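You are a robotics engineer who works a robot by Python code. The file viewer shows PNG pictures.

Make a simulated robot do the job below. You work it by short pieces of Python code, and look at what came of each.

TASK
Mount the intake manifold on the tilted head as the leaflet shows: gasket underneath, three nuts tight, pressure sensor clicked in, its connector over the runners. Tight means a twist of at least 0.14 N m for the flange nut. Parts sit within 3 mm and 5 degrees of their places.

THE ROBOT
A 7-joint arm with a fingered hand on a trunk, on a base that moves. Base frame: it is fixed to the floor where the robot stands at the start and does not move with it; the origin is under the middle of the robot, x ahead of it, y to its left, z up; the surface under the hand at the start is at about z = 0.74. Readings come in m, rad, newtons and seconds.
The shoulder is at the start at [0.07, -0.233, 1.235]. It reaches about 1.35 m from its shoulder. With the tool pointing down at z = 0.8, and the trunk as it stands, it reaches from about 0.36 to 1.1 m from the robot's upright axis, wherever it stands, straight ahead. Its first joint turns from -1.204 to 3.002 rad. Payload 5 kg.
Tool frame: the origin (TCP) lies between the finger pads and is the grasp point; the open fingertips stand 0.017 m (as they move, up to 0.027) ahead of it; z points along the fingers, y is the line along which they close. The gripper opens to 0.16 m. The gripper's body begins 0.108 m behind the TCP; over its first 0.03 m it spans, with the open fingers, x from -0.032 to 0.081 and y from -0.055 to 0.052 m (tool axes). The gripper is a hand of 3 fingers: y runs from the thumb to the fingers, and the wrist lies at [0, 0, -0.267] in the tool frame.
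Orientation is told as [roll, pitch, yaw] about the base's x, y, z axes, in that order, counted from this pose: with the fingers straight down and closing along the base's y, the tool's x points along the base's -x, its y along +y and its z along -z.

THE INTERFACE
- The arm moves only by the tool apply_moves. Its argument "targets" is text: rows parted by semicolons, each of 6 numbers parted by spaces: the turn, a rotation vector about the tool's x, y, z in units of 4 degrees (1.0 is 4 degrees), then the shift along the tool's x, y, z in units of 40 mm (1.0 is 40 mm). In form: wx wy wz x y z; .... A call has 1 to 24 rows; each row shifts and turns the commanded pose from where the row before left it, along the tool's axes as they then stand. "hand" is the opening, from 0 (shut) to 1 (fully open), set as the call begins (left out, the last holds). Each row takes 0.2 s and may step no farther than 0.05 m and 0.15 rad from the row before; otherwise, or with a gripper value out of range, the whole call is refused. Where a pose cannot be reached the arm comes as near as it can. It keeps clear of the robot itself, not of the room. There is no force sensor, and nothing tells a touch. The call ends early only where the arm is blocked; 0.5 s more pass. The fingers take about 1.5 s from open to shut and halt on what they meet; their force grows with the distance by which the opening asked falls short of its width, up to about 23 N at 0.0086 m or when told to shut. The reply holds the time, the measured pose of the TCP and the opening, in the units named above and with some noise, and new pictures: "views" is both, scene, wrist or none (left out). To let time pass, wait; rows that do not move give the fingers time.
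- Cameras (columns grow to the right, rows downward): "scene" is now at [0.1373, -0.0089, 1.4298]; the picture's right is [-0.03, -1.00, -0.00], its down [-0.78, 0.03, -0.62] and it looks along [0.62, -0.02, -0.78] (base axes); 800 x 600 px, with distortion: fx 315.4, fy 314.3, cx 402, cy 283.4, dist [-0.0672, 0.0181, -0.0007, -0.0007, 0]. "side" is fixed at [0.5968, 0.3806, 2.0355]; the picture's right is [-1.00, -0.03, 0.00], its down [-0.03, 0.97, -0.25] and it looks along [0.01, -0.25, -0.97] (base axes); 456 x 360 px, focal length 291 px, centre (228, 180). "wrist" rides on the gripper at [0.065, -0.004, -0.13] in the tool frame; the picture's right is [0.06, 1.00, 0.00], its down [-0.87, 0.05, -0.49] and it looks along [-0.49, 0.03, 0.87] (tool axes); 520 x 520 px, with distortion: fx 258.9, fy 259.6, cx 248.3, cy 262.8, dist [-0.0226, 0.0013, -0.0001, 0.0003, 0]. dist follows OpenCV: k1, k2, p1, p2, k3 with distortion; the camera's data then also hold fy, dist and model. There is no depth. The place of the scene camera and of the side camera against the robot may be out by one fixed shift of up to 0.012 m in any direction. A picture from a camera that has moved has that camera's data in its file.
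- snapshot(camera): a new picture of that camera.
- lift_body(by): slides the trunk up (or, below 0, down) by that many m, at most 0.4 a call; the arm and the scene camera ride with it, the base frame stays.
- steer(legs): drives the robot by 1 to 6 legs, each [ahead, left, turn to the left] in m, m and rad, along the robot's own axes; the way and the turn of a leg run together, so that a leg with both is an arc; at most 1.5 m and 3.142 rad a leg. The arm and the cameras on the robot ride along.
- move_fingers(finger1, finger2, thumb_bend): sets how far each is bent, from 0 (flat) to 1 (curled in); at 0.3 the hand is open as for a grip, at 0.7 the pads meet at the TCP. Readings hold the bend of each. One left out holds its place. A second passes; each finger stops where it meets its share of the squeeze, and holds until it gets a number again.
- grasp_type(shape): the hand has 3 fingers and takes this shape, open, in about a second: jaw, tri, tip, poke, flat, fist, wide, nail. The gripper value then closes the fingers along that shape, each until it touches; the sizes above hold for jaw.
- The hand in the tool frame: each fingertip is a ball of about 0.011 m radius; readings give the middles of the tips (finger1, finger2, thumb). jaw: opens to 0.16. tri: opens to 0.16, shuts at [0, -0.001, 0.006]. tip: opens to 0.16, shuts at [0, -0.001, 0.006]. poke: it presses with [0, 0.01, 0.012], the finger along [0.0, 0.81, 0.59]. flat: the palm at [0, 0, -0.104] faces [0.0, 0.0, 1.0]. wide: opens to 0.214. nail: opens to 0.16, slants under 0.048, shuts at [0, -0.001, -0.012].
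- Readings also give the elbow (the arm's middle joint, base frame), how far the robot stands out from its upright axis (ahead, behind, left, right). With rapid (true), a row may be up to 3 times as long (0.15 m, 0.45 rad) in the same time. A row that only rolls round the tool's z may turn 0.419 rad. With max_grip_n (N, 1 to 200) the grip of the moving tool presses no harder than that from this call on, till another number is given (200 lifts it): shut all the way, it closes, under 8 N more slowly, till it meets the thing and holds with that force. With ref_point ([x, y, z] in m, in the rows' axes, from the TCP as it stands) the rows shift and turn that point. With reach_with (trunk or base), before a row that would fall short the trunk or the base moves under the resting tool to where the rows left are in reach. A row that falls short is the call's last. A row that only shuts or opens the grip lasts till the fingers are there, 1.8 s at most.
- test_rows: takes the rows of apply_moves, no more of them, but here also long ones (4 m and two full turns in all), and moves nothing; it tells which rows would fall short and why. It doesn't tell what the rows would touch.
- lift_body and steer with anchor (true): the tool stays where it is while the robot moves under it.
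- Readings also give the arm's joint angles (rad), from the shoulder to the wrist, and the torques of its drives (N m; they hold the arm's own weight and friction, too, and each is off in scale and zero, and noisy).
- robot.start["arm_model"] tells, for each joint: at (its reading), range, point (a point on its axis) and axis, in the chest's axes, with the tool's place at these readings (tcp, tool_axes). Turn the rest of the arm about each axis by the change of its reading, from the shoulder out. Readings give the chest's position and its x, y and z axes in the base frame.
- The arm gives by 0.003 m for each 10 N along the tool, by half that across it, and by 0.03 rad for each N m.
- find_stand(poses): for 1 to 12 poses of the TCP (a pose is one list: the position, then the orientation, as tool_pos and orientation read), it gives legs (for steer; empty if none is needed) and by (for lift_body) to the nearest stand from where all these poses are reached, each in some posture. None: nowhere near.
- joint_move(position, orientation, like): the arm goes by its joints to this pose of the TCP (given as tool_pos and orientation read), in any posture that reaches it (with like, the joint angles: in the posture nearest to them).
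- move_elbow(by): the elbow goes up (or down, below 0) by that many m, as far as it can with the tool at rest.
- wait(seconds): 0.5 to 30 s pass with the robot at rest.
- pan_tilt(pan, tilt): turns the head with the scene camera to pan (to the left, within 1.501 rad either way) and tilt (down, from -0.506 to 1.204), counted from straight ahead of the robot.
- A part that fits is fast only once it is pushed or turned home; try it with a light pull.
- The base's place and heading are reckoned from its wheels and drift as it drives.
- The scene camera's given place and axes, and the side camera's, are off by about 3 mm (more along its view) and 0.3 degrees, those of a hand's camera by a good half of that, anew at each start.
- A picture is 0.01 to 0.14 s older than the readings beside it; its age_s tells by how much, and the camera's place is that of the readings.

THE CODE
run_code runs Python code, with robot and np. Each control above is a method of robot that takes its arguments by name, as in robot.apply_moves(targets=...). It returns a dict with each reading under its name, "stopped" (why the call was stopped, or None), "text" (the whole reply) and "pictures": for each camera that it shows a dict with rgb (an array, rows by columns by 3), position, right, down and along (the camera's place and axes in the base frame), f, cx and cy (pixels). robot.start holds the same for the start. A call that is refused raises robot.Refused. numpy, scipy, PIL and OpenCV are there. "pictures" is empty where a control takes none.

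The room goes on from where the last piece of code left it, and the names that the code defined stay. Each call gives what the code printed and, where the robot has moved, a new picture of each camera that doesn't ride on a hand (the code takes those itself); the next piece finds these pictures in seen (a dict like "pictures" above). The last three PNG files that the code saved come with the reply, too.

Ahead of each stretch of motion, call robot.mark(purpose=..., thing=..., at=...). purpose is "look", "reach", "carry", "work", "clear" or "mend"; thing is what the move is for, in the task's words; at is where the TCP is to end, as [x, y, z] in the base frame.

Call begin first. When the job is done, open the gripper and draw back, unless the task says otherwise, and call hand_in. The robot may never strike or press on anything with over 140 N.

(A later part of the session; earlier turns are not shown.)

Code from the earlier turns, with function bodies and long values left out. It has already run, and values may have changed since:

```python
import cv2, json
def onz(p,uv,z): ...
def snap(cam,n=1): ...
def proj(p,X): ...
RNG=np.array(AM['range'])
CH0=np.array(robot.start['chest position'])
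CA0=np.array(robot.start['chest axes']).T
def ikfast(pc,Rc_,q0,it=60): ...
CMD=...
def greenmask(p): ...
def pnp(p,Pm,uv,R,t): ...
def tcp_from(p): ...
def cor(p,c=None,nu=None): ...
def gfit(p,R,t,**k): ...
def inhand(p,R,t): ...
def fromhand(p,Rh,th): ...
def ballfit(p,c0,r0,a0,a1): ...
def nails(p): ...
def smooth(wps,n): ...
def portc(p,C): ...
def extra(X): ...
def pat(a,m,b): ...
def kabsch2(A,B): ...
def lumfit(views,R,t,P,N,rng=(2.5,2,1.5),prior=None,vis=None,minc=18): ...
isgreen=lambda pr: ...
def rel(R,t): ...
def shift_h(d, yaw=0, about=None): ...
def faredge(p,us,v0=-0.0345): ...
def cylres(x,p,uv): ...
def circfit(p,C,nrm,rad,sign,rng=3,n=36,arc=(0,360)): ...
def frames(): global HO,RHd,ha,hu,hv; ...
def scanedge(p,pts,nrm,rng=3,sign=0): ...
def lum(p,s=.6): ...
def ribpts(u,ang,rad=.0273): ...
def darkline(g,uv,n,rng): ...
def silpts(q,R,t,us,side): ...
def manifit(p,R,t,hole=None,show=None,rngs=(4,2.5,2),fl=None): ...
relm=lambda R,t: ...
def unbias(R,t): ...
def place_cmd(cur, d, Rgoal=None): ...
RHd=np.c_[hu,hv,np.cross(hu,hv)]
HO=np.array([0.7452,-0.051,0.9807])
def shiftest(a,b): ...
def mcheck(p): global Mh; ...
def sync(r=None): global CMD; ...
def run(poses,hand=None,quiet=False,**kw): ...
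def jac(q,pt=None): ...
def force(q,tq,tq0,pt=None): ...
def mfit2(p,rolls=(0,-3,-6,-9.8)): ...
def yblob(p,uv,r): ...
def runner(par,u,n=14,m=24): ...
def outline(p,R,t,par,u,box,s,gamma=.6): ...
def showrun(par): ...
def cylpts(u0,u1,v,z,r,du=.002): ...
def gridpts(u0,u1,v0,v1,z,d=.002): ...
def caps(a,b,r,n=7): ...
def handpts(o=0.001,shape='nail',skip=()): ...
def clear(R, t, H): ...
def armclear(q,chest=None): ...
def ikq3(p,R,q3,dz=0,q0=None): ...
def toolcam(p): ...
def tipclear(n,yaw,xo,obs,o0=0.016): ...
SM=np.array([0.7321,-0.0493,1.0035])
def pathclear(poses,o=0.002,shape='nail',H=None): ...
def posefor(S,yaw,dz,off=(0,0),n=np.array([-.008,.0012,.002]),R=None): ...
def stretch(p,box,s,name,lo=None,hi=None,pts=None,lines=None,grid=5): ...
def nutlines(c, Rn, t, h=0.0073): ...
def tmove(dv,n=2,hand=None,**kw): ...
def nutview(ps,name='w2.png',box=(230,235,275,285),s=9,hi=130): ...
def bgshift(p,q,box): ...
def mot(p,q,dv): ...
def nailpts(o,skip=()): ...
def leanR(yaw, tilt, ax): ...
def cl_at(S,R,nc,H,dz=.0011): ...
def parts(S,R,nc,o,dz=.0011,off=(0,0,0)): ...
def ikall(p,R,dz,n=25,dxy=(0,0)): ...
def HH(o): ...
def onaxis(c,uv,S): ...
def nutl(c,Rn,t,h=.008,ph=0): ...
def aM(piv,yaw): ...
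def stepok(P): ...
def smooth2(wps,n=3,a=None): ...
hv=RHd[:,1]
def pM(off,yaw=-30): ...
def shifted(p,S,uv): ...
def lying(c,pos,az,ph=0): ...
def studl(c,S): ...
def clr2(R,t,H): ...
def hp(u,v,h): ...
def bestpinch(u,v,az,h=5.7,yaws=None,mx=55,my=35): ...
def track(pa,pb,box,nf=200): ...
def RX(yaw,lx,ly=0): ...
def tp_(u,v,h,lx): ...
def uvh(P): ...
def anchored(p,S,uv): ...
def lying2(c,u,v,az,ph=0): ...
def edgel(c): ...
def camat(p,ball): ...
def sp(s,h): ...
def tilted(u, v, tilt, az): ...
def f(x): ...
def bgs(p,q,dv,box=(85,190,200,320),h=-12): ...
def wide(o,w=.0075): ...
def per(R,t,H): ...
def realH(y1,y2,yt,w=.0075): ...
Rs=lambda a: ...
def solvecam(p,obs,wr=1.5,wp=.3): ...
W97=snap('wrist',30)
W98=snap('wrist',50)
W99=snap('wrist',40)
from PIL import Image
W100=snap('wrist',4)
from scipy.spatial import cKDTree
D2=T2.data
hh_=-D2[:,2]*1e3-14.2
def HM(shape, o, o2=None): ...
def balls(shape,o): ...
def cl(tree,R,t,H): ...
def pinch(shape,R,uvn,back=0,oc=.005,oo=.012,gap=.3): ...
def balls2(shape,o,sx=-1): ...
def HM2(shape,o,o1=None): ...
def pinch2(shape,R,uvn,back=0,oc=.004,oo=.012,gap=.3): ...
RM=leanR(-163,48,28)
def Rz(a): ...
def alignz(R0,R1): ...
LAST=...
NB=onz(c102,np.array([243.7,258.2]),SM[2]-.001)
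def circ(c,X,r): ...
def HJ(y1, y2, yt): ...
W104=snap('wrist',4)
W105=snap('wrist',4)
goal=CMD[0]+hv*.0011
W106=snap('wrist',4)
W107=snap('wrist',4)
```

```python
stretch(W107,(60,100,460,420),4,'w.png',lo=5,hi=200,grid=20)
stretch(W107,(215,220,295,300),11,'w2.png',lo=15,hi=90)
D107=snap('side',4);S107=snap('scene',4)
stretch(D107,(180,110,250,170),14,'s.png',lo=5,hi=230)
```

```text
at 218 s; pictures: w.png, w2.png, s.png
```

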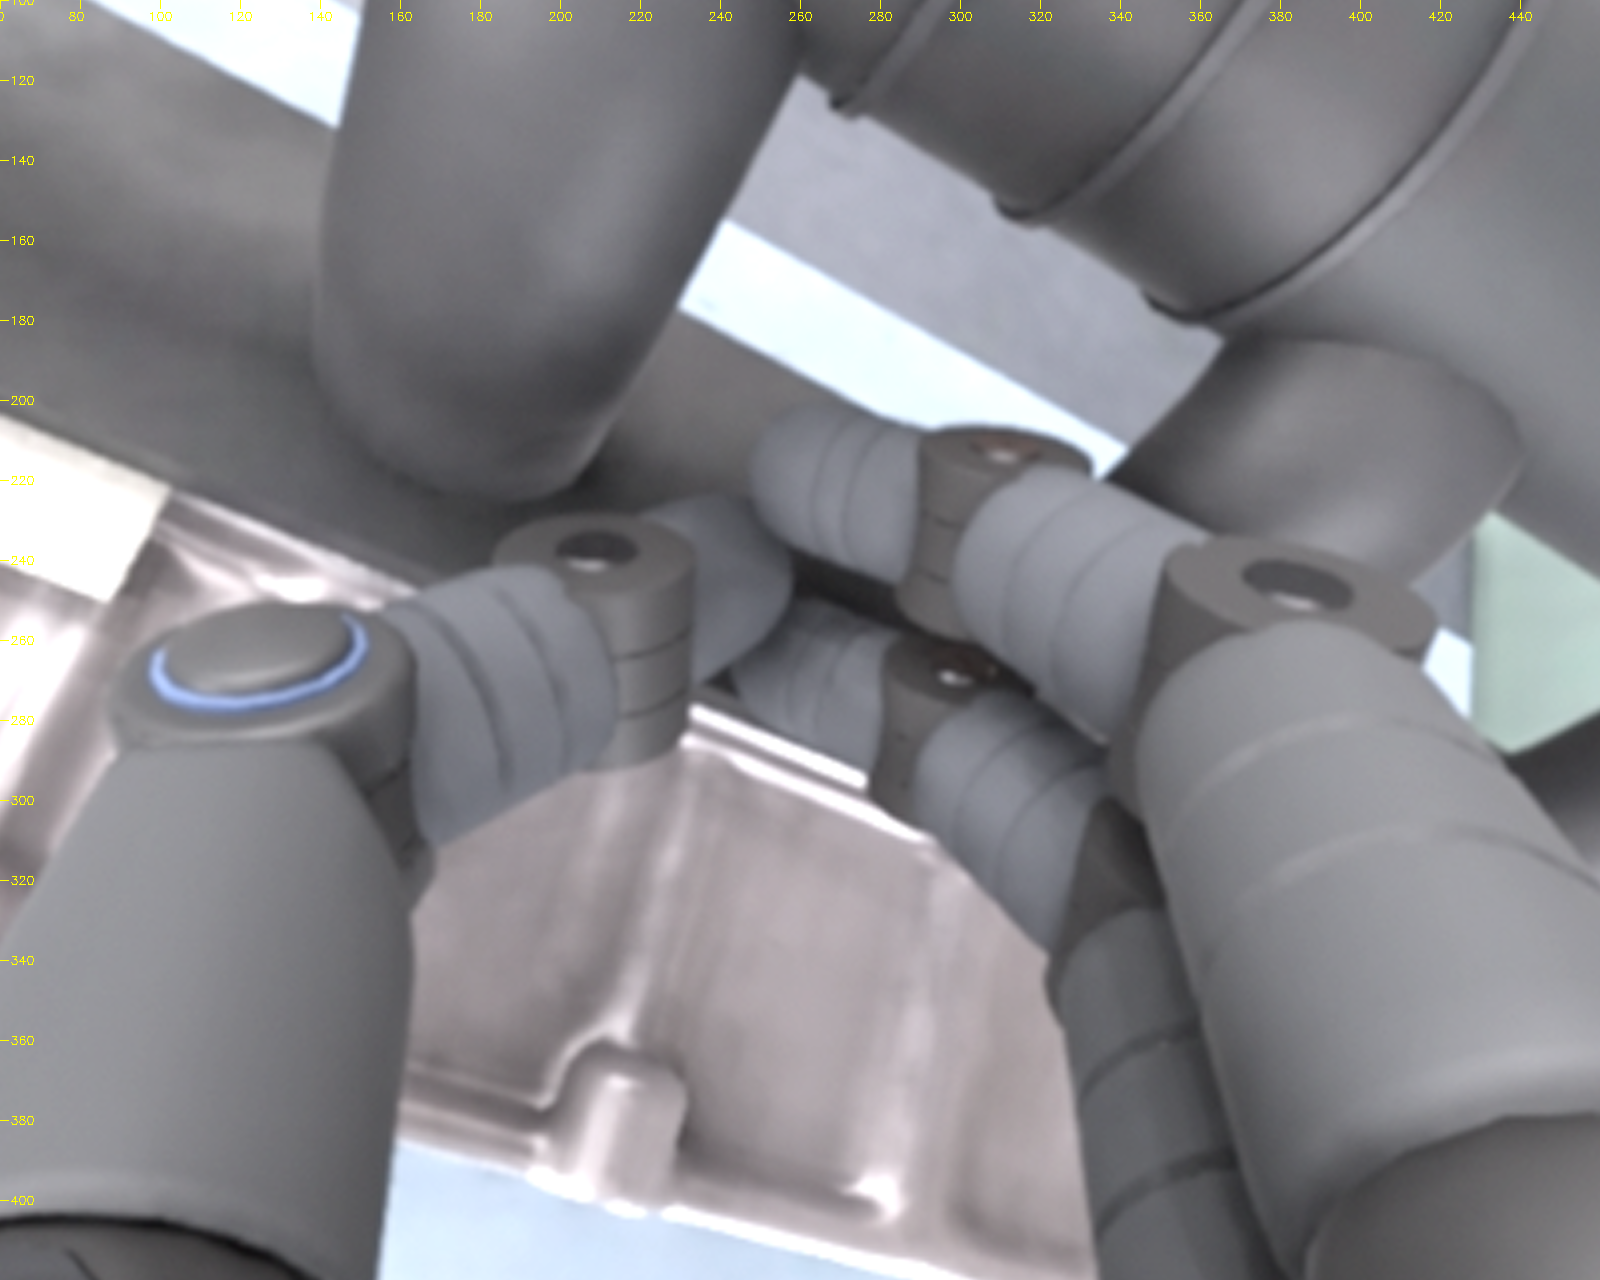

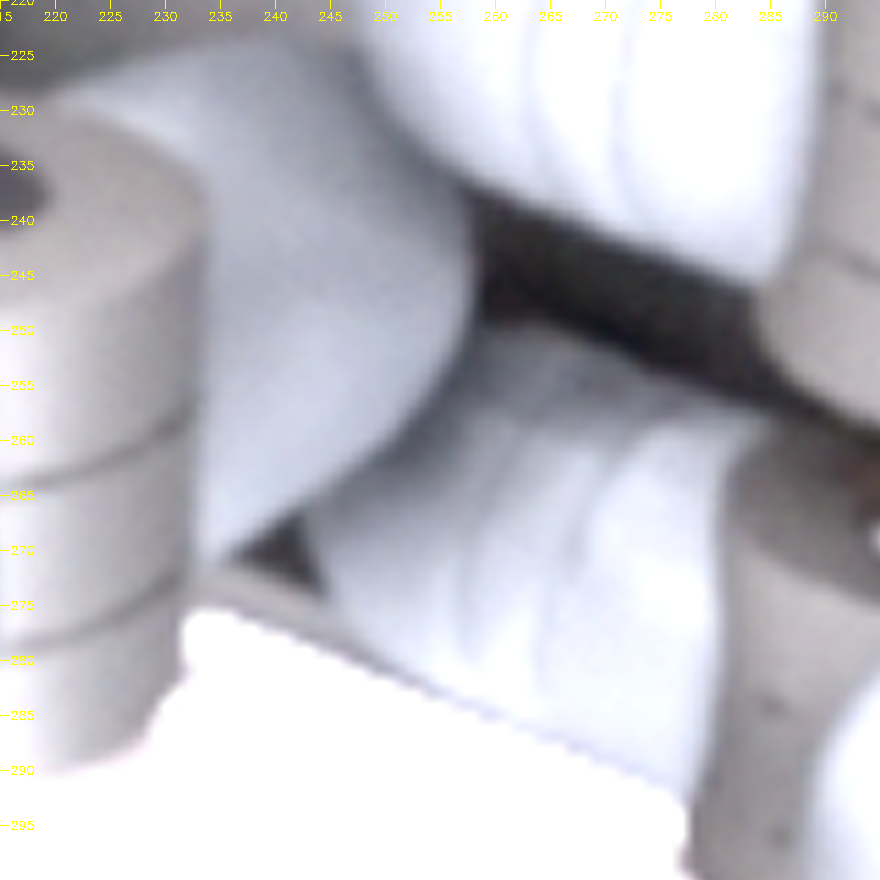

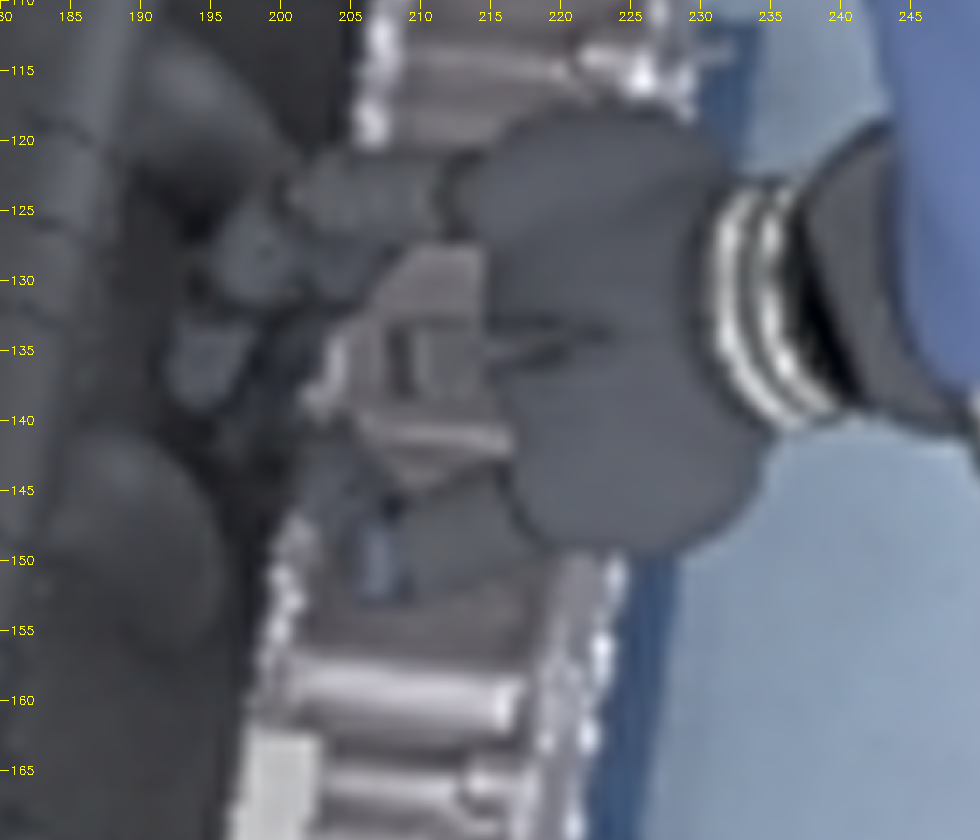

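```python
robot.mark(purpose='mend',thing='nut for the middle stud',at=(CMD[0]+[0,0,.002]).tolist())
goal=CMD[0]+[0,0,.002]
r=run([(goal,RM)]*3,hand=.012/.16,max_grip_n=8)
W108=snap('wrist',4)
stretch(W108,(60,100,460,420),4,'w.png',lo=5,hi=200,grid=20)
stretch(W108,(205,220,290,295),10,'w2.png',lo=10,hi=200)
```

```text
t 218.4 pos [0.7244, -0.0429, 1.02] ori [  27.39   41.08 -152.41] w 0.0112 stopped None
  err mm [ 1.2 -1.4 -2.6] deg [ 0.13 -0.01  0.22] q [1.976, -0.058, -2.454, 2.162, -1.206, -0.728, -1.199]
  tips [[0.0152, 0.0159, 0.0067], [-0.0145, 0.0161, 0.0061], [0.0002, -0.0181, 0.0047]] tq [45.91, 5.27, 8.95, 0.79, -1.82, -0.75, 0.1]
at 218 s; pictures: scene, side, w.png, w2.png
```

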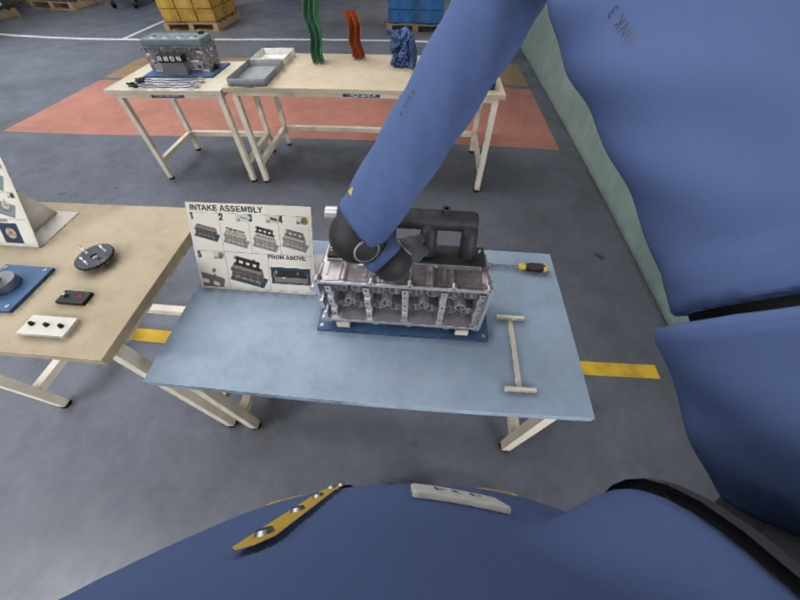

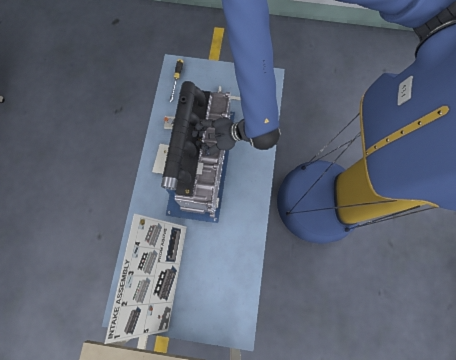

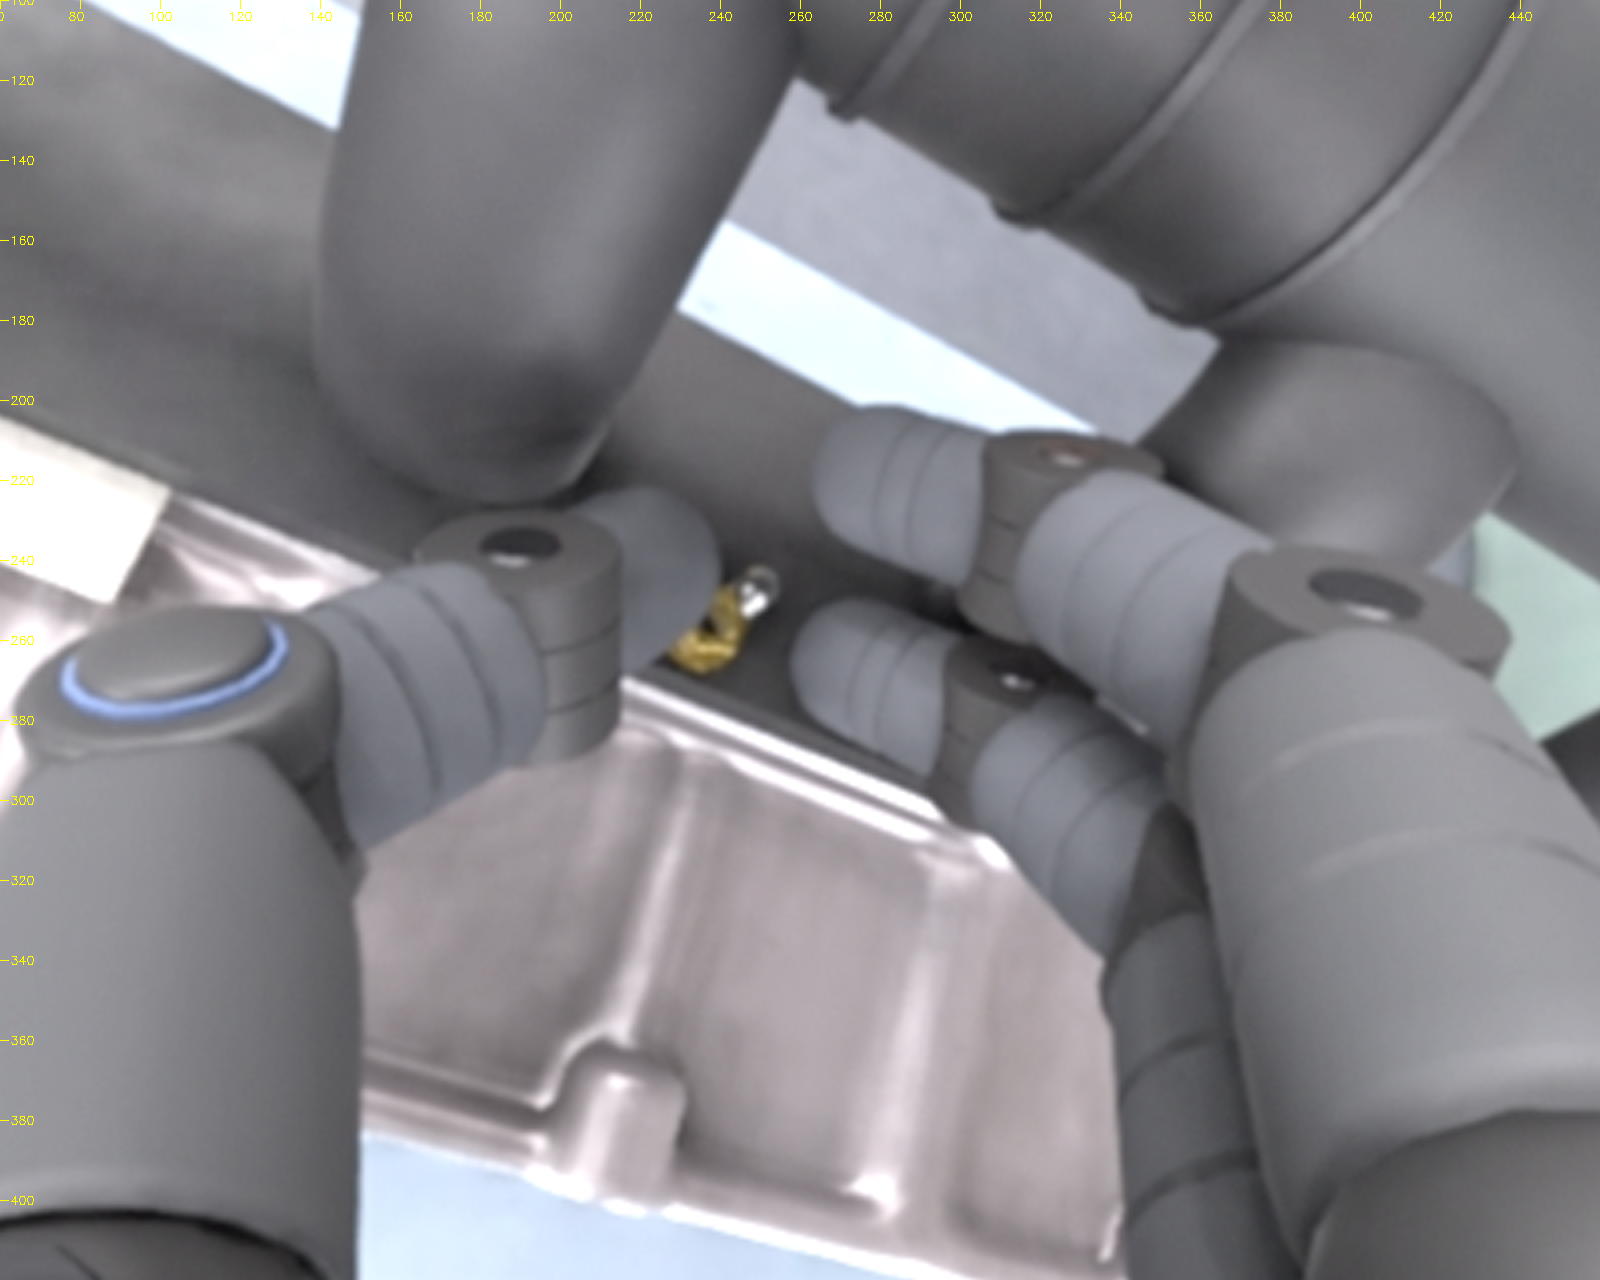

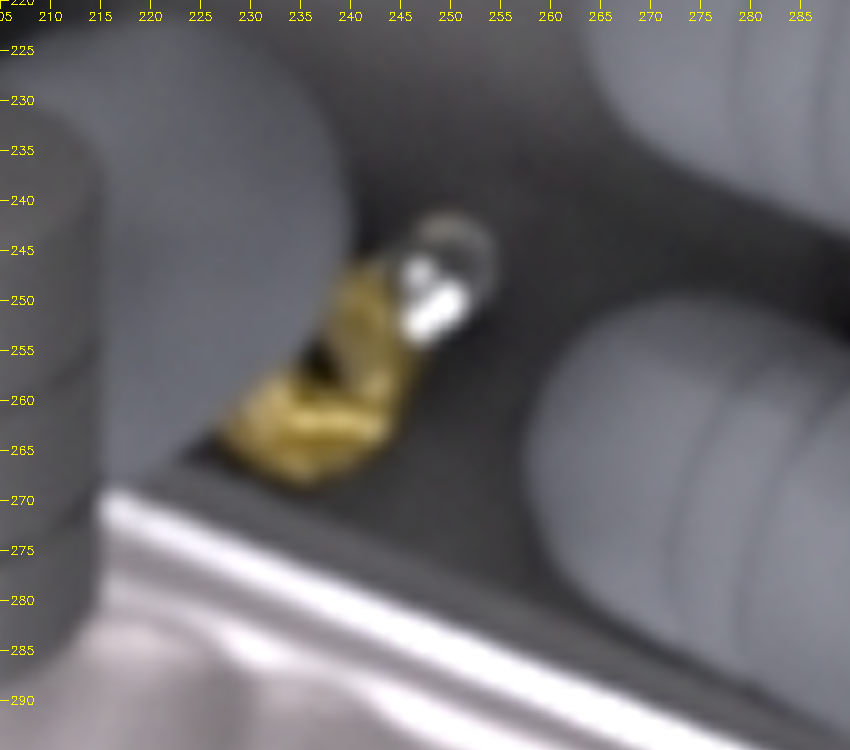

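```python
c108,tp,Rt=anchored(W108,SM,(249.6,246.3))
NB=onz(c108,np.array([238.8,254.8]),SM[2]-.001);print(uvh(NB),'off',((CMD[0]-tp)*1e3).round(1))
stretch(W108,(220,235,260,275),20,'w2.png',lo=10,hi=200,lines=nutl(c108,np.eye(3),NB-[0,0,.008],ph=20)+studl(c108,SM))
def HN(ya,yu,yt,sx,wf=6.,wt=6.8):
    # nail shape, ball centres (mm); active finger at x=sx*15
    P=[]
    for i,(x,sg,r,y,z,ny,nz,w) in enumerate(((15*sx,1,10.5,ya,-12,6.5,11.3,wf),(-15*sx,1,10.5,yu,-12,6.5,11.3,wf),(0,-1,11.8,yt,-13,7.2,12.5,wt))):
        o=2*(y-r)
        J=[np.array([x,sg*a,b]) for a,b in((y,z),(y+23.5,z-8),(59+o*.27,-52-o*.15),(38,-112))]
        tip=[[*J[0],r]]+[[x+dx,sg*(y-ny+k*.95),z+nz-.5-k*.33,.5] for dx in np.linspace(-w+.5,w-.5,5) for k in(.5,4,8)]
        rest=np.vstack([caps(J[0],J[1],r,6)[1:],caps(J[1],J[2],r+1.5,9),caps(J[2],J[3],r+2,10)])
        P+=[np.c_[np.array(tip)*1e-3,np.full(len(tip),i)],np.c_[rest*1e-3,np.full(len(rest),[3,6,4][i])]]
    B=handpts(0);B=B[B[:,2]<-.125];P.append(np.c_[B,np.full(len(B),5)])
    return np.vstack(P)
def flcl(R,t,H):
    # clearance to flange slab (v -34..28.4, top h=0) and to head top
    A=(H[:,:3]@R.T+t-HO)@RHd*1e3;h=-A[:,2]-14.2;v=A[:,1]
    dv=np.maximum(v-28.4,0);d=np.where(dv>0,np.hypot(dv,np.maximum(h,0)),h)
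    d=np.minimum(d,(h+15+np.maximum(v-44,0)*.25))-H[:,3]*1e3;i=d.argmin();return round(float(d[i]),1),int(H[i,4])
D3=D2[(hh_>1.0)&(np.hypot(D2[:,0],D2[:,1]-.013)>.006)];UP2=cKDTree(D3)
def upcl(R,t,H):
    a,b=cl(UP2,R,t,H);return round(float(a),1),b
res=[]
for sx in(-1,1):
  CM=np.array([7.9*sx,0,-.7])*1e-3
  Hc=HN(11.6,8.5,12.3,sx);Ho=HN(14.2,14.2,15.4,sx)
  for tilt in range(20,61,5):
    for ax in(5,12,20):
      for yaw in range(-215,-150,4):
        R=leanR(yaw,tilt,-ax*sx)
        tM=hp(0,13,9+5.5)-R@CM
        m1=upcl(R,tM-[0,0,.002],HN(13,13,14,sx));m2=flcl(R,tM-[0,0,.002],Hc)
        if m1[0]<0 or m2[0]<-1: continue
        pk=[]
        for v in(20,23,26):
            t=hp(-4,v,5.5)-R@CM;pk.append(min(flcl(R,t,Ho),flcl(R,t,Hc),upcl(R,t,Ho)))
        res.append((sx,tilt,ax,yaw,m1,m2,pk))
for sx in(-1,1):
    for k in(0,2):
        print('sx',sx,'v',(20,23,26)[k])
        for x in sorted([x for x in res if x[0]==sx],key=lambda x:-min(x[4][0],x[5][0],x[6][k][0]+1))[:7]:print('  ',x)
```

```text
[-4.9 21.1  7.6] off [-0.8  1.7  2.4]
sx -1 v 20
   (-1, 55, 20, -171, (1.1, 6), (4.2, 0), [(-2.8, 0), (-0.5, 0), (2.0, 0)])
   (-1, 55, 20, -167, (0.2, 6), (4.2, 0), [(-2.8, 0), (-0.6, 0), (1.5, 0)])
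   (-1, 60, 20, -171, (2.6, 4), (3.7, 0), [(-3.3, 0), (-1.0, 0), (1.6, 0)])
   (-1, 60, 20, -167, (2.3, 6), (3.7, 0), [(-3.3, 0), (-2.5, 0), (1.0, 0)])
   (-1, 60, 20, -163, (0.3, 3), (3.7, 0), [(-3.3, 0), (-3.3, 0), (0.3, 0)])
   (-1, 60, 12, -179, (0.4, 4), (2.7, 0), [(-4.3, 0), (-2.0, 0), (1.3, 0)])
sx -1 v 26
   (-1, 60, 20, -171, (2.6, 4), (3.7, 0), [(-3.3, 0), (-1.0, 0), (1.6, 0)])
   (-1, 60, 20, -167, (2.3, 6), (3.7, 0), [(-3.3, 0), (-2.5, 0), (1.0, 0)])
   (-1, 55, 20, -171, (1.1, 6), (4.2, 0), [(-2.8, 0), (-0.5, 0), (2.0, 0)])
   (-1, 60, 12, -179, (0.4, 4), (2.7, 0), [(-4.3, 0), (-2.0, 0), (1.3, 0)])
   (-1, 60, 20, -163, (0.3, 3), (3.7, 0), [(-3.3, 0), (-3.3, 0), (0.3, 0)])
   (-1, 55, 20, -167, (0.2, 6), (4.2, 0), [(-2.8, 0), (-0.6, 0), (1.5, 0)])
sx 1 v 20
   (1, 40, 5, -195, (0.6, 4), (0.1, 1), [(-1.4, 2), (0.6, 2), (2.5, 2)])
sx 1 v 26
   (1, 40, 5, -195, (0.6, 4), (0.1, 1), [(-1.4, 2), (0.6, 2), (2.5, 2)])
at 218 s; pictures: w2.png
```

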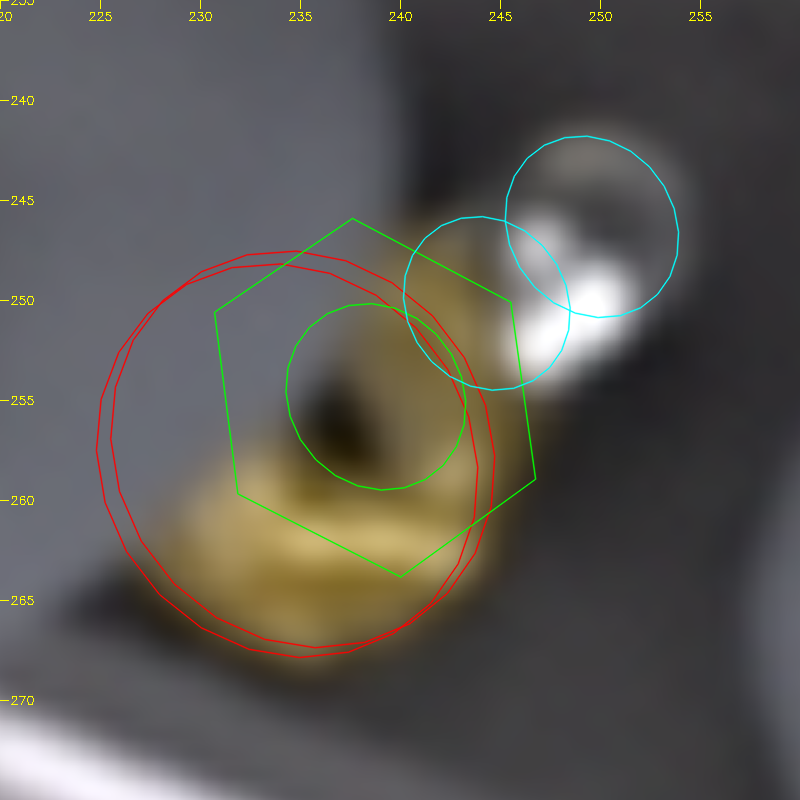

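```python
def stcl(R,t,H,S=(-.2,13.2)):
    A=(H[:,:3]@R.T+t-HO)@RHd*1e3;h=-A[:,2]-14.2
    d=np.hypot(np.maximum(np.hypot(A[:,0]-S[0],A[:,1]-S[1])-3,0),np.maximum(h-9,0))-H[:,3]*1e3;i=d.argmin();return round(float(d[i]),1),int(H[i,4])
res=[]
for nm,sx,y0 in(('up',1,-186.45),('front',-1,-6.45)):
  CM=np.array([7.9*sx,0,-.7])*1e-3
  Hc=HN(11.6,8.5,12.3,sx);Ho=HN(14.2,14.2,15.4,sx)
  for tilt in range(10,41,5):
    for ax in(0,6,12):
      for dy in range(-32,33,4):
        R=leanR(y0+dy,tilt*sx,-ax*sx)
        for (u,v) in((-4.9,21.1),(0,25)):
            t=hp(u,v,3.8)-R@CM
            a=min(flcl(R,t,Ho),flcl(R,t,Hc));b=upcl(R,t,Ho);s=min(stcl(R,t,Ho),stcl(R,t,Hc))
            res.append((nm,v,tilt,ax,dy,a,b,s))
for nm in('up','front'):
  for v in(21.1,25):
    print(nm,v)
    for x in sorted([x for x in res if x[0]==nm and x[1]==v],key=lambda x:-min(x[5][0]+1.5,x[6][0],x[7][0]+1))[:6]:print('  ',x)
```

```text
up 21.1
   ('up', 21.1, 40, 12, -8, (-0.6, 2), (7.0, 3), (0.3, 0))
   ('up', 21.1, 40, 12, -4, (-0.6, 2), (4.2, 3), (-0.1, 0))
   ('up', 21.1, 35, 6, -8, (-0.7, 2), (5.3, 4), (0.1, 0))
   ('up', 21.1, 30, 0, -8, (-0.8, 2), (3.2, 4), (-0.2, 0))
   ('up', 21.1, 35, 12, -12, (-0.2, 2), (3.6, 4), (-0.3, 0))
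   ('up', 21.1, 35, 12, -8, (-0.1, 2), (5.9, 3), (-0.3, 0))
up 25
   ('up', 25, 20, 12, -12, (2.5, 2), (4.3, 4), (4.9, 0))
   ('up', 25, 20, 6, -8, (2.4, 2), (4.6, 3), (4.0, 0))
   ('up', 25, 20, 12, -8, (2.6, 2), (3.9, 3), (4.1, 0))
   ('up', 25, 25, 12, -8, (2.3, 2), (5.3, 3), (4.2, 0))
   ('up', 25, 25, 12, -12, (2.2, 2), (5.7, 4), (5.0, 0))
   ('up', 25, 20, 0, -8, (2.1, 2), (5.2, 3), (3.9, 0))
front 21.1
   ('front', 21.1, 25, 12, 12, (0.6, 2), (2.9, 3), (5.0, 2))
   ('front', 21.1, 25, 6, 12, (0.5, 2), (3.0, 4), (5.0, 2))
   ('front', 21.1, 20, 6, 12, (1.0, 2), (1.8, 4), (5.0, 2))
   ('front', 21.1, 30, 12, 12, (0.2, 2), (4.3, 3), (5.1, 2))
   ('front', 21.1, 25, 0, 8, (0.1, 2), (1.7, 3), (5.3, 2))
   ('front', 21.1, 30, 6, 8, (0.1, 2), (2.4, 3), (5.4, 2))
front 25
   ('front', 25, 20, 12, 12, (2.5, 2), (4.3, 4), (4.5, 0))
   ('front', 25, 20, 6, 8, (2.4, 2), (4.6, 3), (3.6, 0))
   ('front', 25, 20, 12, 8, (2.6, 2), (3.9, 3), (3.7, 0))
   ('front', 25, 25, 12, 8, (2.3, 2), (5.3, 3), (3.8, 0))
   ('front', 25, 25, 12, 12, (2.2, 2), (5.7, 4), (4.6, 0))
   ('front', 25, 20, 0, 8, (2.1, 2), (5.2, 3), (3.5, 0))
at 218 s; pictures: none, as the robot has not moved
```

```python
def byp(R,t,H):
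    d,_=UP2.query((H[:,:3]@R.T+t-HO)@RHd);d=(d-H[:,3])*1e3
    return {k:(round(float(d[H[:,4]==k].min()),1)) for k in(3,4,6)}
res=[]
sx=1;CM=np.array([7.9*sx,0,-.7])*1e-3
Hc=HN(11.6,8.5,12.3,sx);Hr=HN(13,13,14,sx);Ho=HN(14.2,14.2,15.4,sx)
for tilt in range(34,56,2):
    for ax in(-12,-6,0,6,12):
      for dy in np.arange(-18,4,1.5):
        R=leanR(-186.45+dy,tilt,-ax)
        for hp_ in(5,6):
            tM=hp(0,13,9+hp_-1.5)-R@CM
            m1=upcl(R,tM,Hr);m2=flcl(R,tM,Hc)
            if m1[0]>-1 and m2[0]>-1: res.append((tilt,ax,float(dy),hp_,m1,m2))
for x in sorted(res,key=lambda x:-min(x[4][0],x[5][0]+.5))[:14]:print(x)
# overlay of the nail model on the last nail picture
t100=toolcam(W100);H=HN(8.9,7.7,10,1)
L=[(circ(t100,h[:3],h[3]),(0,255,0)) for h in H[(H[:,4]!=5)&(H[:,3]>.002)][::2]]
stretch(W100,(40,170,460,400),4,'w.png',lo=10,hi=200,lines=L,grid=20)
```

```text
(40, -12, -1.5, 6, (1.4, 4), (1.4, 1))
(38, -12, -1.5, 6, (1.3, 4), (2.0, 1))
(40, -12, 0.0, 6, (1.3, 3), (1.3, 1))
(40, -6, -3.0, 6, (1.2, 3), (1.0, 1))
(42, -12, -1.5, 6, (1.5, 4), (0.7, 1))
(42, -12, 0.0, 6, (2.0, 3), (0.7, 1))
(42, -12, 1.5, 6, (1.2, 3), (0.7, 1))
(38, -12, -1.5, 5, (1.1, 3), (1.2, 1))
(40, -12, -1.5, 5, (1.3, 4), (0.6, 1))
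(40, 0, -6.0, 6, (1.1, 4), (0.7, 1))
(40, -12, 0.0, 5, (1.1, 3), (0.5, 1))
(40, -6, -3.0, 5, (1.0, 3), (0.3, 1))
(42, -6, -4.5, 6, (0.8, 4), (0.3, 1))
(42, -6, -3.0, 6, (1.9, 3), (0.3, 1))
at 218 s; pictures: w.png
```

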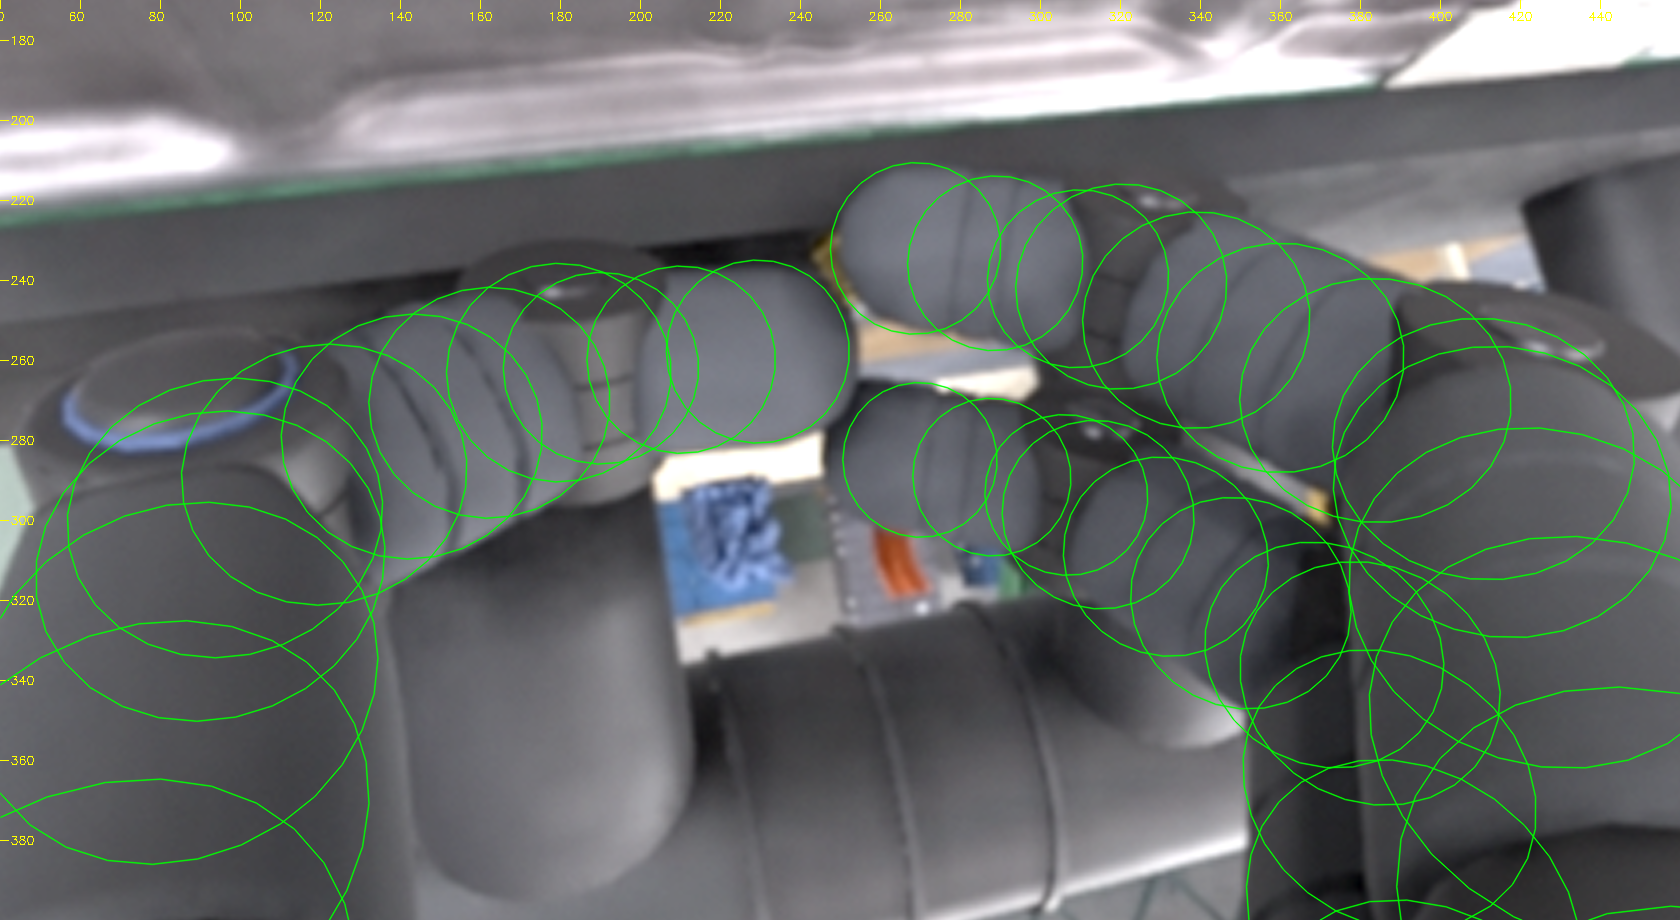

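```python
ims=[]
for p in (W97,W98,W99):
    c=cor(p);tp,Rt=tcp_from(p);print(uvh(tp),proj(c,SM).round(1))
    ims.append(stretch(p,(225,210,275,265),12,None,lo=5,hi=190,lines=studl(c,SM)+[(proj(c,np.array([hp(-30,28.4,0),hp(30,28.4,0)])),(255,0,255))]))
Image.fromarray(np.hstack(ims)).save('w2.png')
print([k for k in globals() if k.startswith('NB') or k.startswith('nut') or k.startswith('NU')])
```

```text
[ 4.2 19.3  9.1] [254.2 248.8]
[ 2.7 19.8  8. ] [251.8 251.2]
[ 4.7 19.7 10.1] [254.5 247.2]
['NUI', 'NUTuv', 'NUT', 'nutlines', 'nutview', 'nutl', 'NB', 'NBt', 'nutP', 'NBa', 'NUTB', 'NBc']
at 218 s; pictures: w2.png
```

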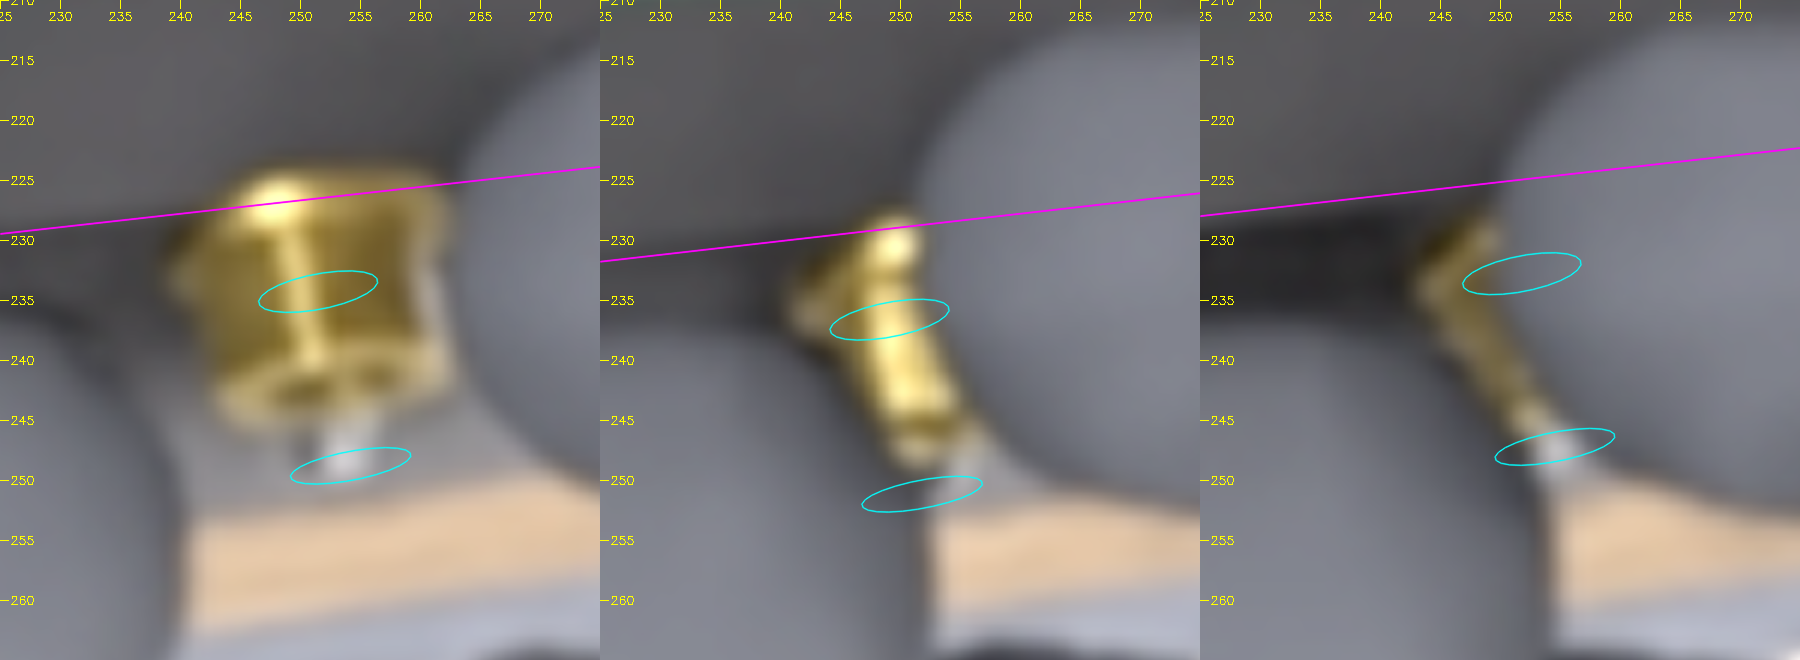

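```python
ims=[]
for nm in ['W43','W44','W45','W46','W47','W60','W61','W62','W63','W64']:
    p=globals()[nm]
    c=np.ascontiguousarray(stretch(p,(228,235,275,292),8,None,lo=5,hi=(230 if nm in('W43','W44','W60','W61','W62') else 150)));cv2.putText(c,nm,(250,440),0,.9,(0,255,0),2);ims.append(c)
Image.fromarray(np.vstack([np.hstack(ims[:5]),np.hstack(ims[5:])])).save('w2.png')
```

```text
at 218 s; pictures: w2.png
```

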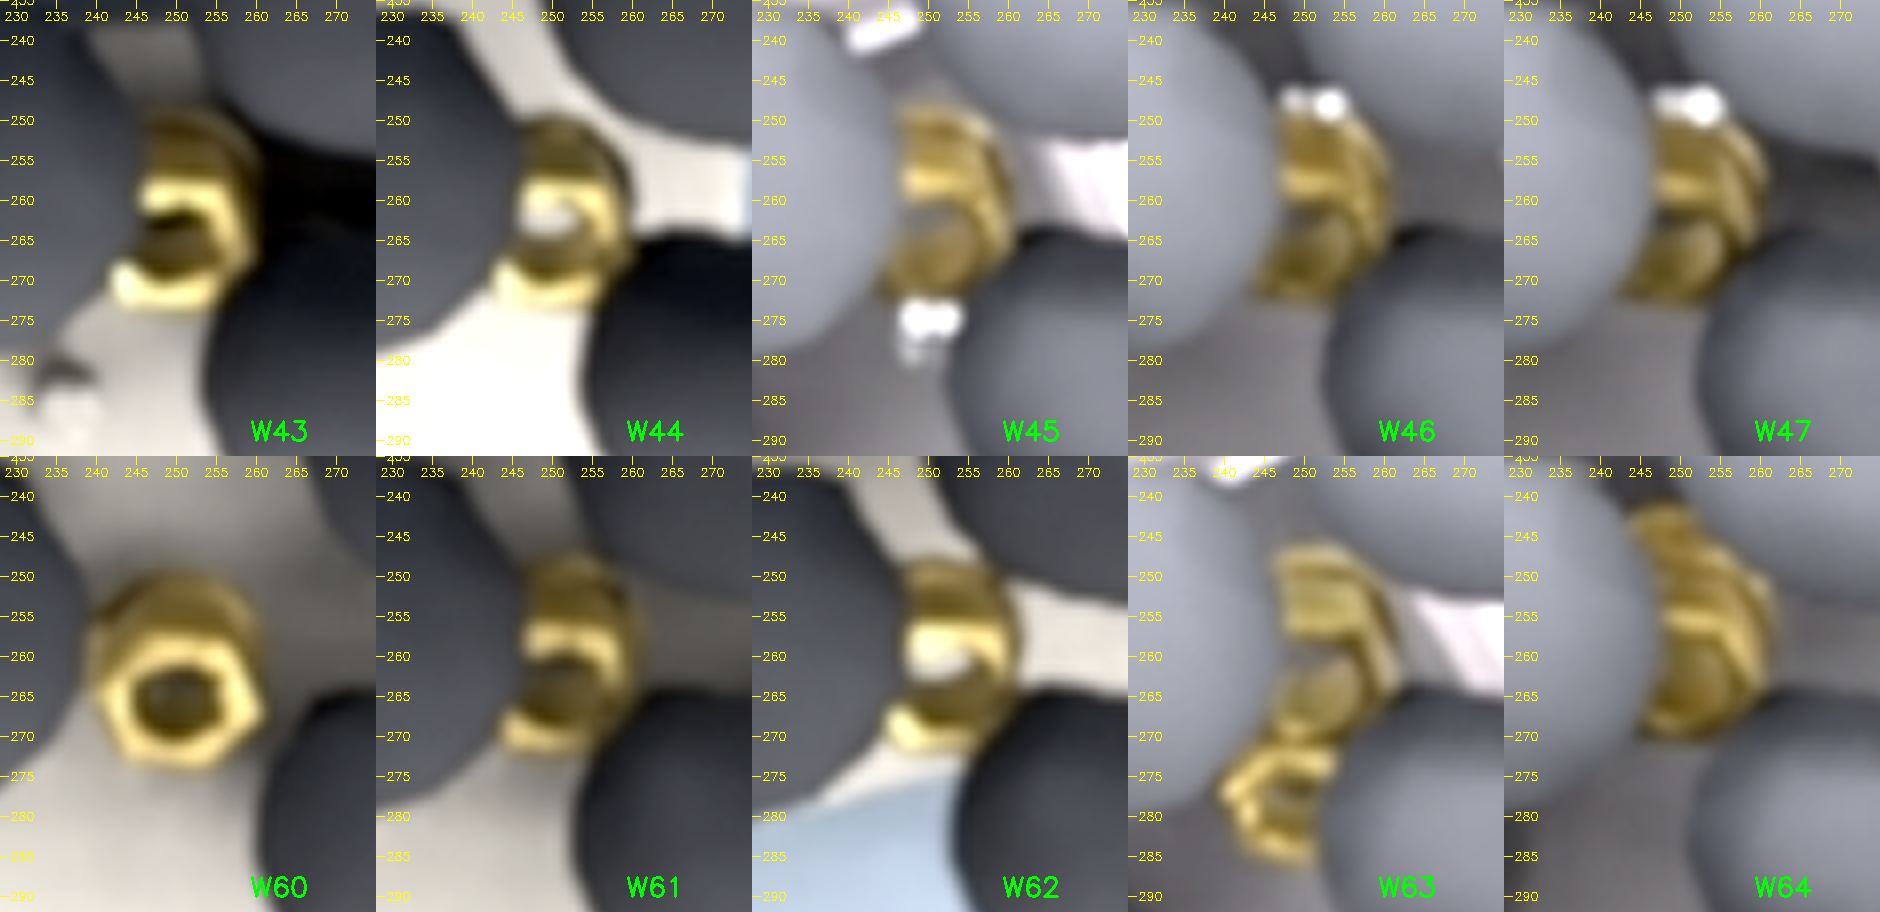

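```python
def HJ2(y1,y2,yt):
    P=[]
    for i,(x,sg,r,y,z,ny,nz,w,j1) in enumerate(((-15.4,1,10.5,y2,6.3,.7,12.6,6,18),(14.6,1,10.5,y1,6.3,.7,12.6,6,18),(-.7,-1,11.8,yt,4.5,3.3,14,6.8,12))):
        o=2*(y-r)
        J=[np.array([x,sg*a,b]) for a,b in((y,z),(y+j1,z-21),(52+o*.27,-48),(38,-112))]
        d=(J[1]-J[0]);d/=np.linalg.norm(d)
        tip=[[*J[0],r]]+[[*(np.array([x+dx,sg*(y+ny),z+nz-.5])+d*k),.5] for dx in np.linspace(-w+.5,w-.5,5) for k in(0,3,6,9)]
        rest=np.vstack([caps(J[0],J[1],r,6)[1:],caps(J[1],J[2],r+1.5,9),caps(J[2],J[3],r+2,10)])
        P+=[np.c_[np.array(tip)*1e-3,np.full(len(tip),i)],np.c_[rest*1e-3,np.full(len(rest),[3,6,4][i])]]
    B=handpts(0);B=B[B[:,2]<-.125];P.append(np.c_[B,np.full(len(B),5)])
    return np.vstack(P)
BF=np.array([-15.4,13.3,6.3])*1e-3;BT=np.array([-.7,-14.4,4.5])*1e-3
eJ=(BF-BT)/np.linalg.norm(BF-BT);MID=((BF-eJ*.0105)+(BT+eJ*.0118))/2
Hc=HJ2(13.3,13.3,14.4);Ho=HJ2(14.5,14.5,15.6)
def lowest(R,u,v):
    for hm in np.arange(8,16,.1):
        t=hp(u,v,hm)-R@MID
        if min(flcl(R,t,Hc)[0],flcl(R,t,Ho)[0]+.3)>=0: break
    hf=uvh(R@BF+t)[2];ht=uvh(R@BT+t)[2]
    return t,hm,np.degrees(np.arcsin((hf-8)/10.5)),np.degrees(np.arcsin((ht-8)/11.8))
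qn=np.array(LAST['joint angles'])
def reach(t,R,dz):
    q,e=ikfast(CA0.T@(t-CH0-[0,0,dz]),CA0.T@R,qn.copy());return np.linalg.norm(e),np.minimum(q-RNG[:,0],RNG[:,1]-q).min(),q
print('now',lowest(RM,-.9,21.3)[1:])
for v in(21.1,26):
  for tilt in(48,56,64,72):
    best=[]
    for ax in(24,27,30,33):
      for yaw in range(-165,-120,5):
        R=leanR(yaw,tilt,ax);t,hm,cf,ct=lowest(R,-4.9,v);c=upcl(R,t,Ho)
        if c[0]>1.5: best.append((round(max(cf,ct),1),ax,yaw,round(hm,1),round(cf),round(ct),c,t,R))
    for b in sorted(best,key=lambda x:x[0])[:2]:
        print(v,tilt,b[:7],[ (round(reach(b[7],b[8],dz)[0],3),round(reach(b[7],b[8],dz)[1],2)) for dz in(.2,.1,0)])
```

```text
now (np.float64(14.299999999999978), np.float64(32.87834956437749), np.float64(35.78503134390683))
21.1 48 (np.float64(35.8), 27, -165, np.float64(14.1), 30, 36, (5.3, 2)) [(np.float64(0.0), np.float64(0.17)), (np.float64(0.0), np.float64(0.22)), (np.float64(0.0), np.float64(0.25))]
21.1 48 (np.float64(35.8), 27, -160, np.float64(14.1), 30, 36, (5.6, 2)) [(np.float64(0.0), np.float64(0.2)), (np.float64(0.0), np.float64(0.25)), (np.float64(0.0), np.float64(0.23))]
21.1 56 (np.float64(30.6), 27, -165, np.float64(13.3), 26, 31, (5.2, 2)) [(np.float64(0.0), np.float64(0.04)), (np.float64(0.0), np.float64(0.12)), (np.float64(0.0), np.float64(0.22))]
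21.1 56 (np.float64(30.6), 27, -160, np.float64(13.3), 26, 31, (5.3, 2)) [(np.float64(0.0), np.float64(0.05)), (np.float64(0.0), np.float64(0.13)), (np.float64(0.0), np.float64(0.19))]
21.1 64 (np.float64(25.1), 27, -165, np.float64(12.3), 21, 25, (5.0, 2)) [(np.float64(0.063), np.float64(0.0)), (np.float64(0.0), np.float64(0.02)), (np.float64(0.0), np.float64(0.13))]
21.1 64 (np.float64(25.1), 27, -160, np.float64(12.3), 21, 25, (5.2, 2)) [(np.float64(0.073), np.float64(0.0)), (np.float64(0.0), np.float64(0.0)), (np.float64(0.0), np.float64(0.12))]
21.1 72 (np.float64(19.3), 27, -135, np.float64(11.4), 16, 19, (1.7, 3)) [(np.float64(0.014), np.float64(0.0)), (np.float64(0.019), np.float64(0.0)), (np.float64(0.055), np.float64(0.0))]
21.1 72 (np.float64(19.8), 27, -165, np.float64(11.5), 17, 20, (5.0, 2)) [(np.float64(0.141), np.float64(0.0)), (np.float64(0.072), np.float64(0.0)), (np.float64(0.0), np.float64(0.0))]
26 48 (np.float64(24.8), 30, -130, np.float64(12.6), 25, 24, (1.7, 3)) [(np.float64(0.0), np.float64(0.2)), (np.float64(0.0), np.float64(0.2)), (np.float64(0.0), np.float64(0.16))]
26 48 (np.float64(32.9), 33, -130, np.float64(13.3), 33, 25, (3.6, 3)) [(np.float64(0.0), np.float64(0.28)), (np.float64(0.0), np.float64(0.2)), (np.float64(0.0), np.float64(0.16))]
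26 56 (np.float64(30.0), 27, -130, np.float64(13.2), 25, 30, (1.6, 3)) [(np.float64(0.037), np.float64(0.0)), (np.float64(0.0), np.float64(0.14)), (np.float64(0.0), np.float64(0.12))]
26 56 (np.float64(30.6), 27, -165, np.float64(13.3), 26, 31, (7.7, 2)) [(np.float64(0.0), np.float64(0.04)), (np.float64(0.0), np.float64(0.12)), (np.float64(0.0), np.float64(0.21))]
26 64 (np.float64(25.1), 27, -165, np.float64(12.3), 21, 25, (7.6, 2)) [(np.float64(0.067), np.float64(0.0)), (np.float64(0.0), np.float64(0.02)), (np.float64(0.0), np.float64(0.13))]
26 64 (np.float64(25.1), 27, -160, np.float64(12.3), 21, 25, (7.6, 2)) [(np.float64(0.079), np.float64(0.0)), (np.float64(0.0), np.float64(0.0)), (np.float64(0.0), np.float64(0.12))]
26 72 (np.float64(17.8), 27, -145, np.float64(11.1), 14, 18, (9.7, 2)) [(np.float64(0.25), np.float64(0.0)), (np.float64(0.175), np.float64(0.0)), (np.float64(0.039), np.float64(0.0))]
26 72 (np.float64(17.8), 27, -140, np.float64(11.1), 14, 18, (8.6, 3)) [(np.float64(0.0), np.float64(0.13)), (np.float64(0.0), np.float64(0.17)), (np.float64(0.002), np.float64(0.0))]
at 218 s; pictures: none, as the robot has not moved
```

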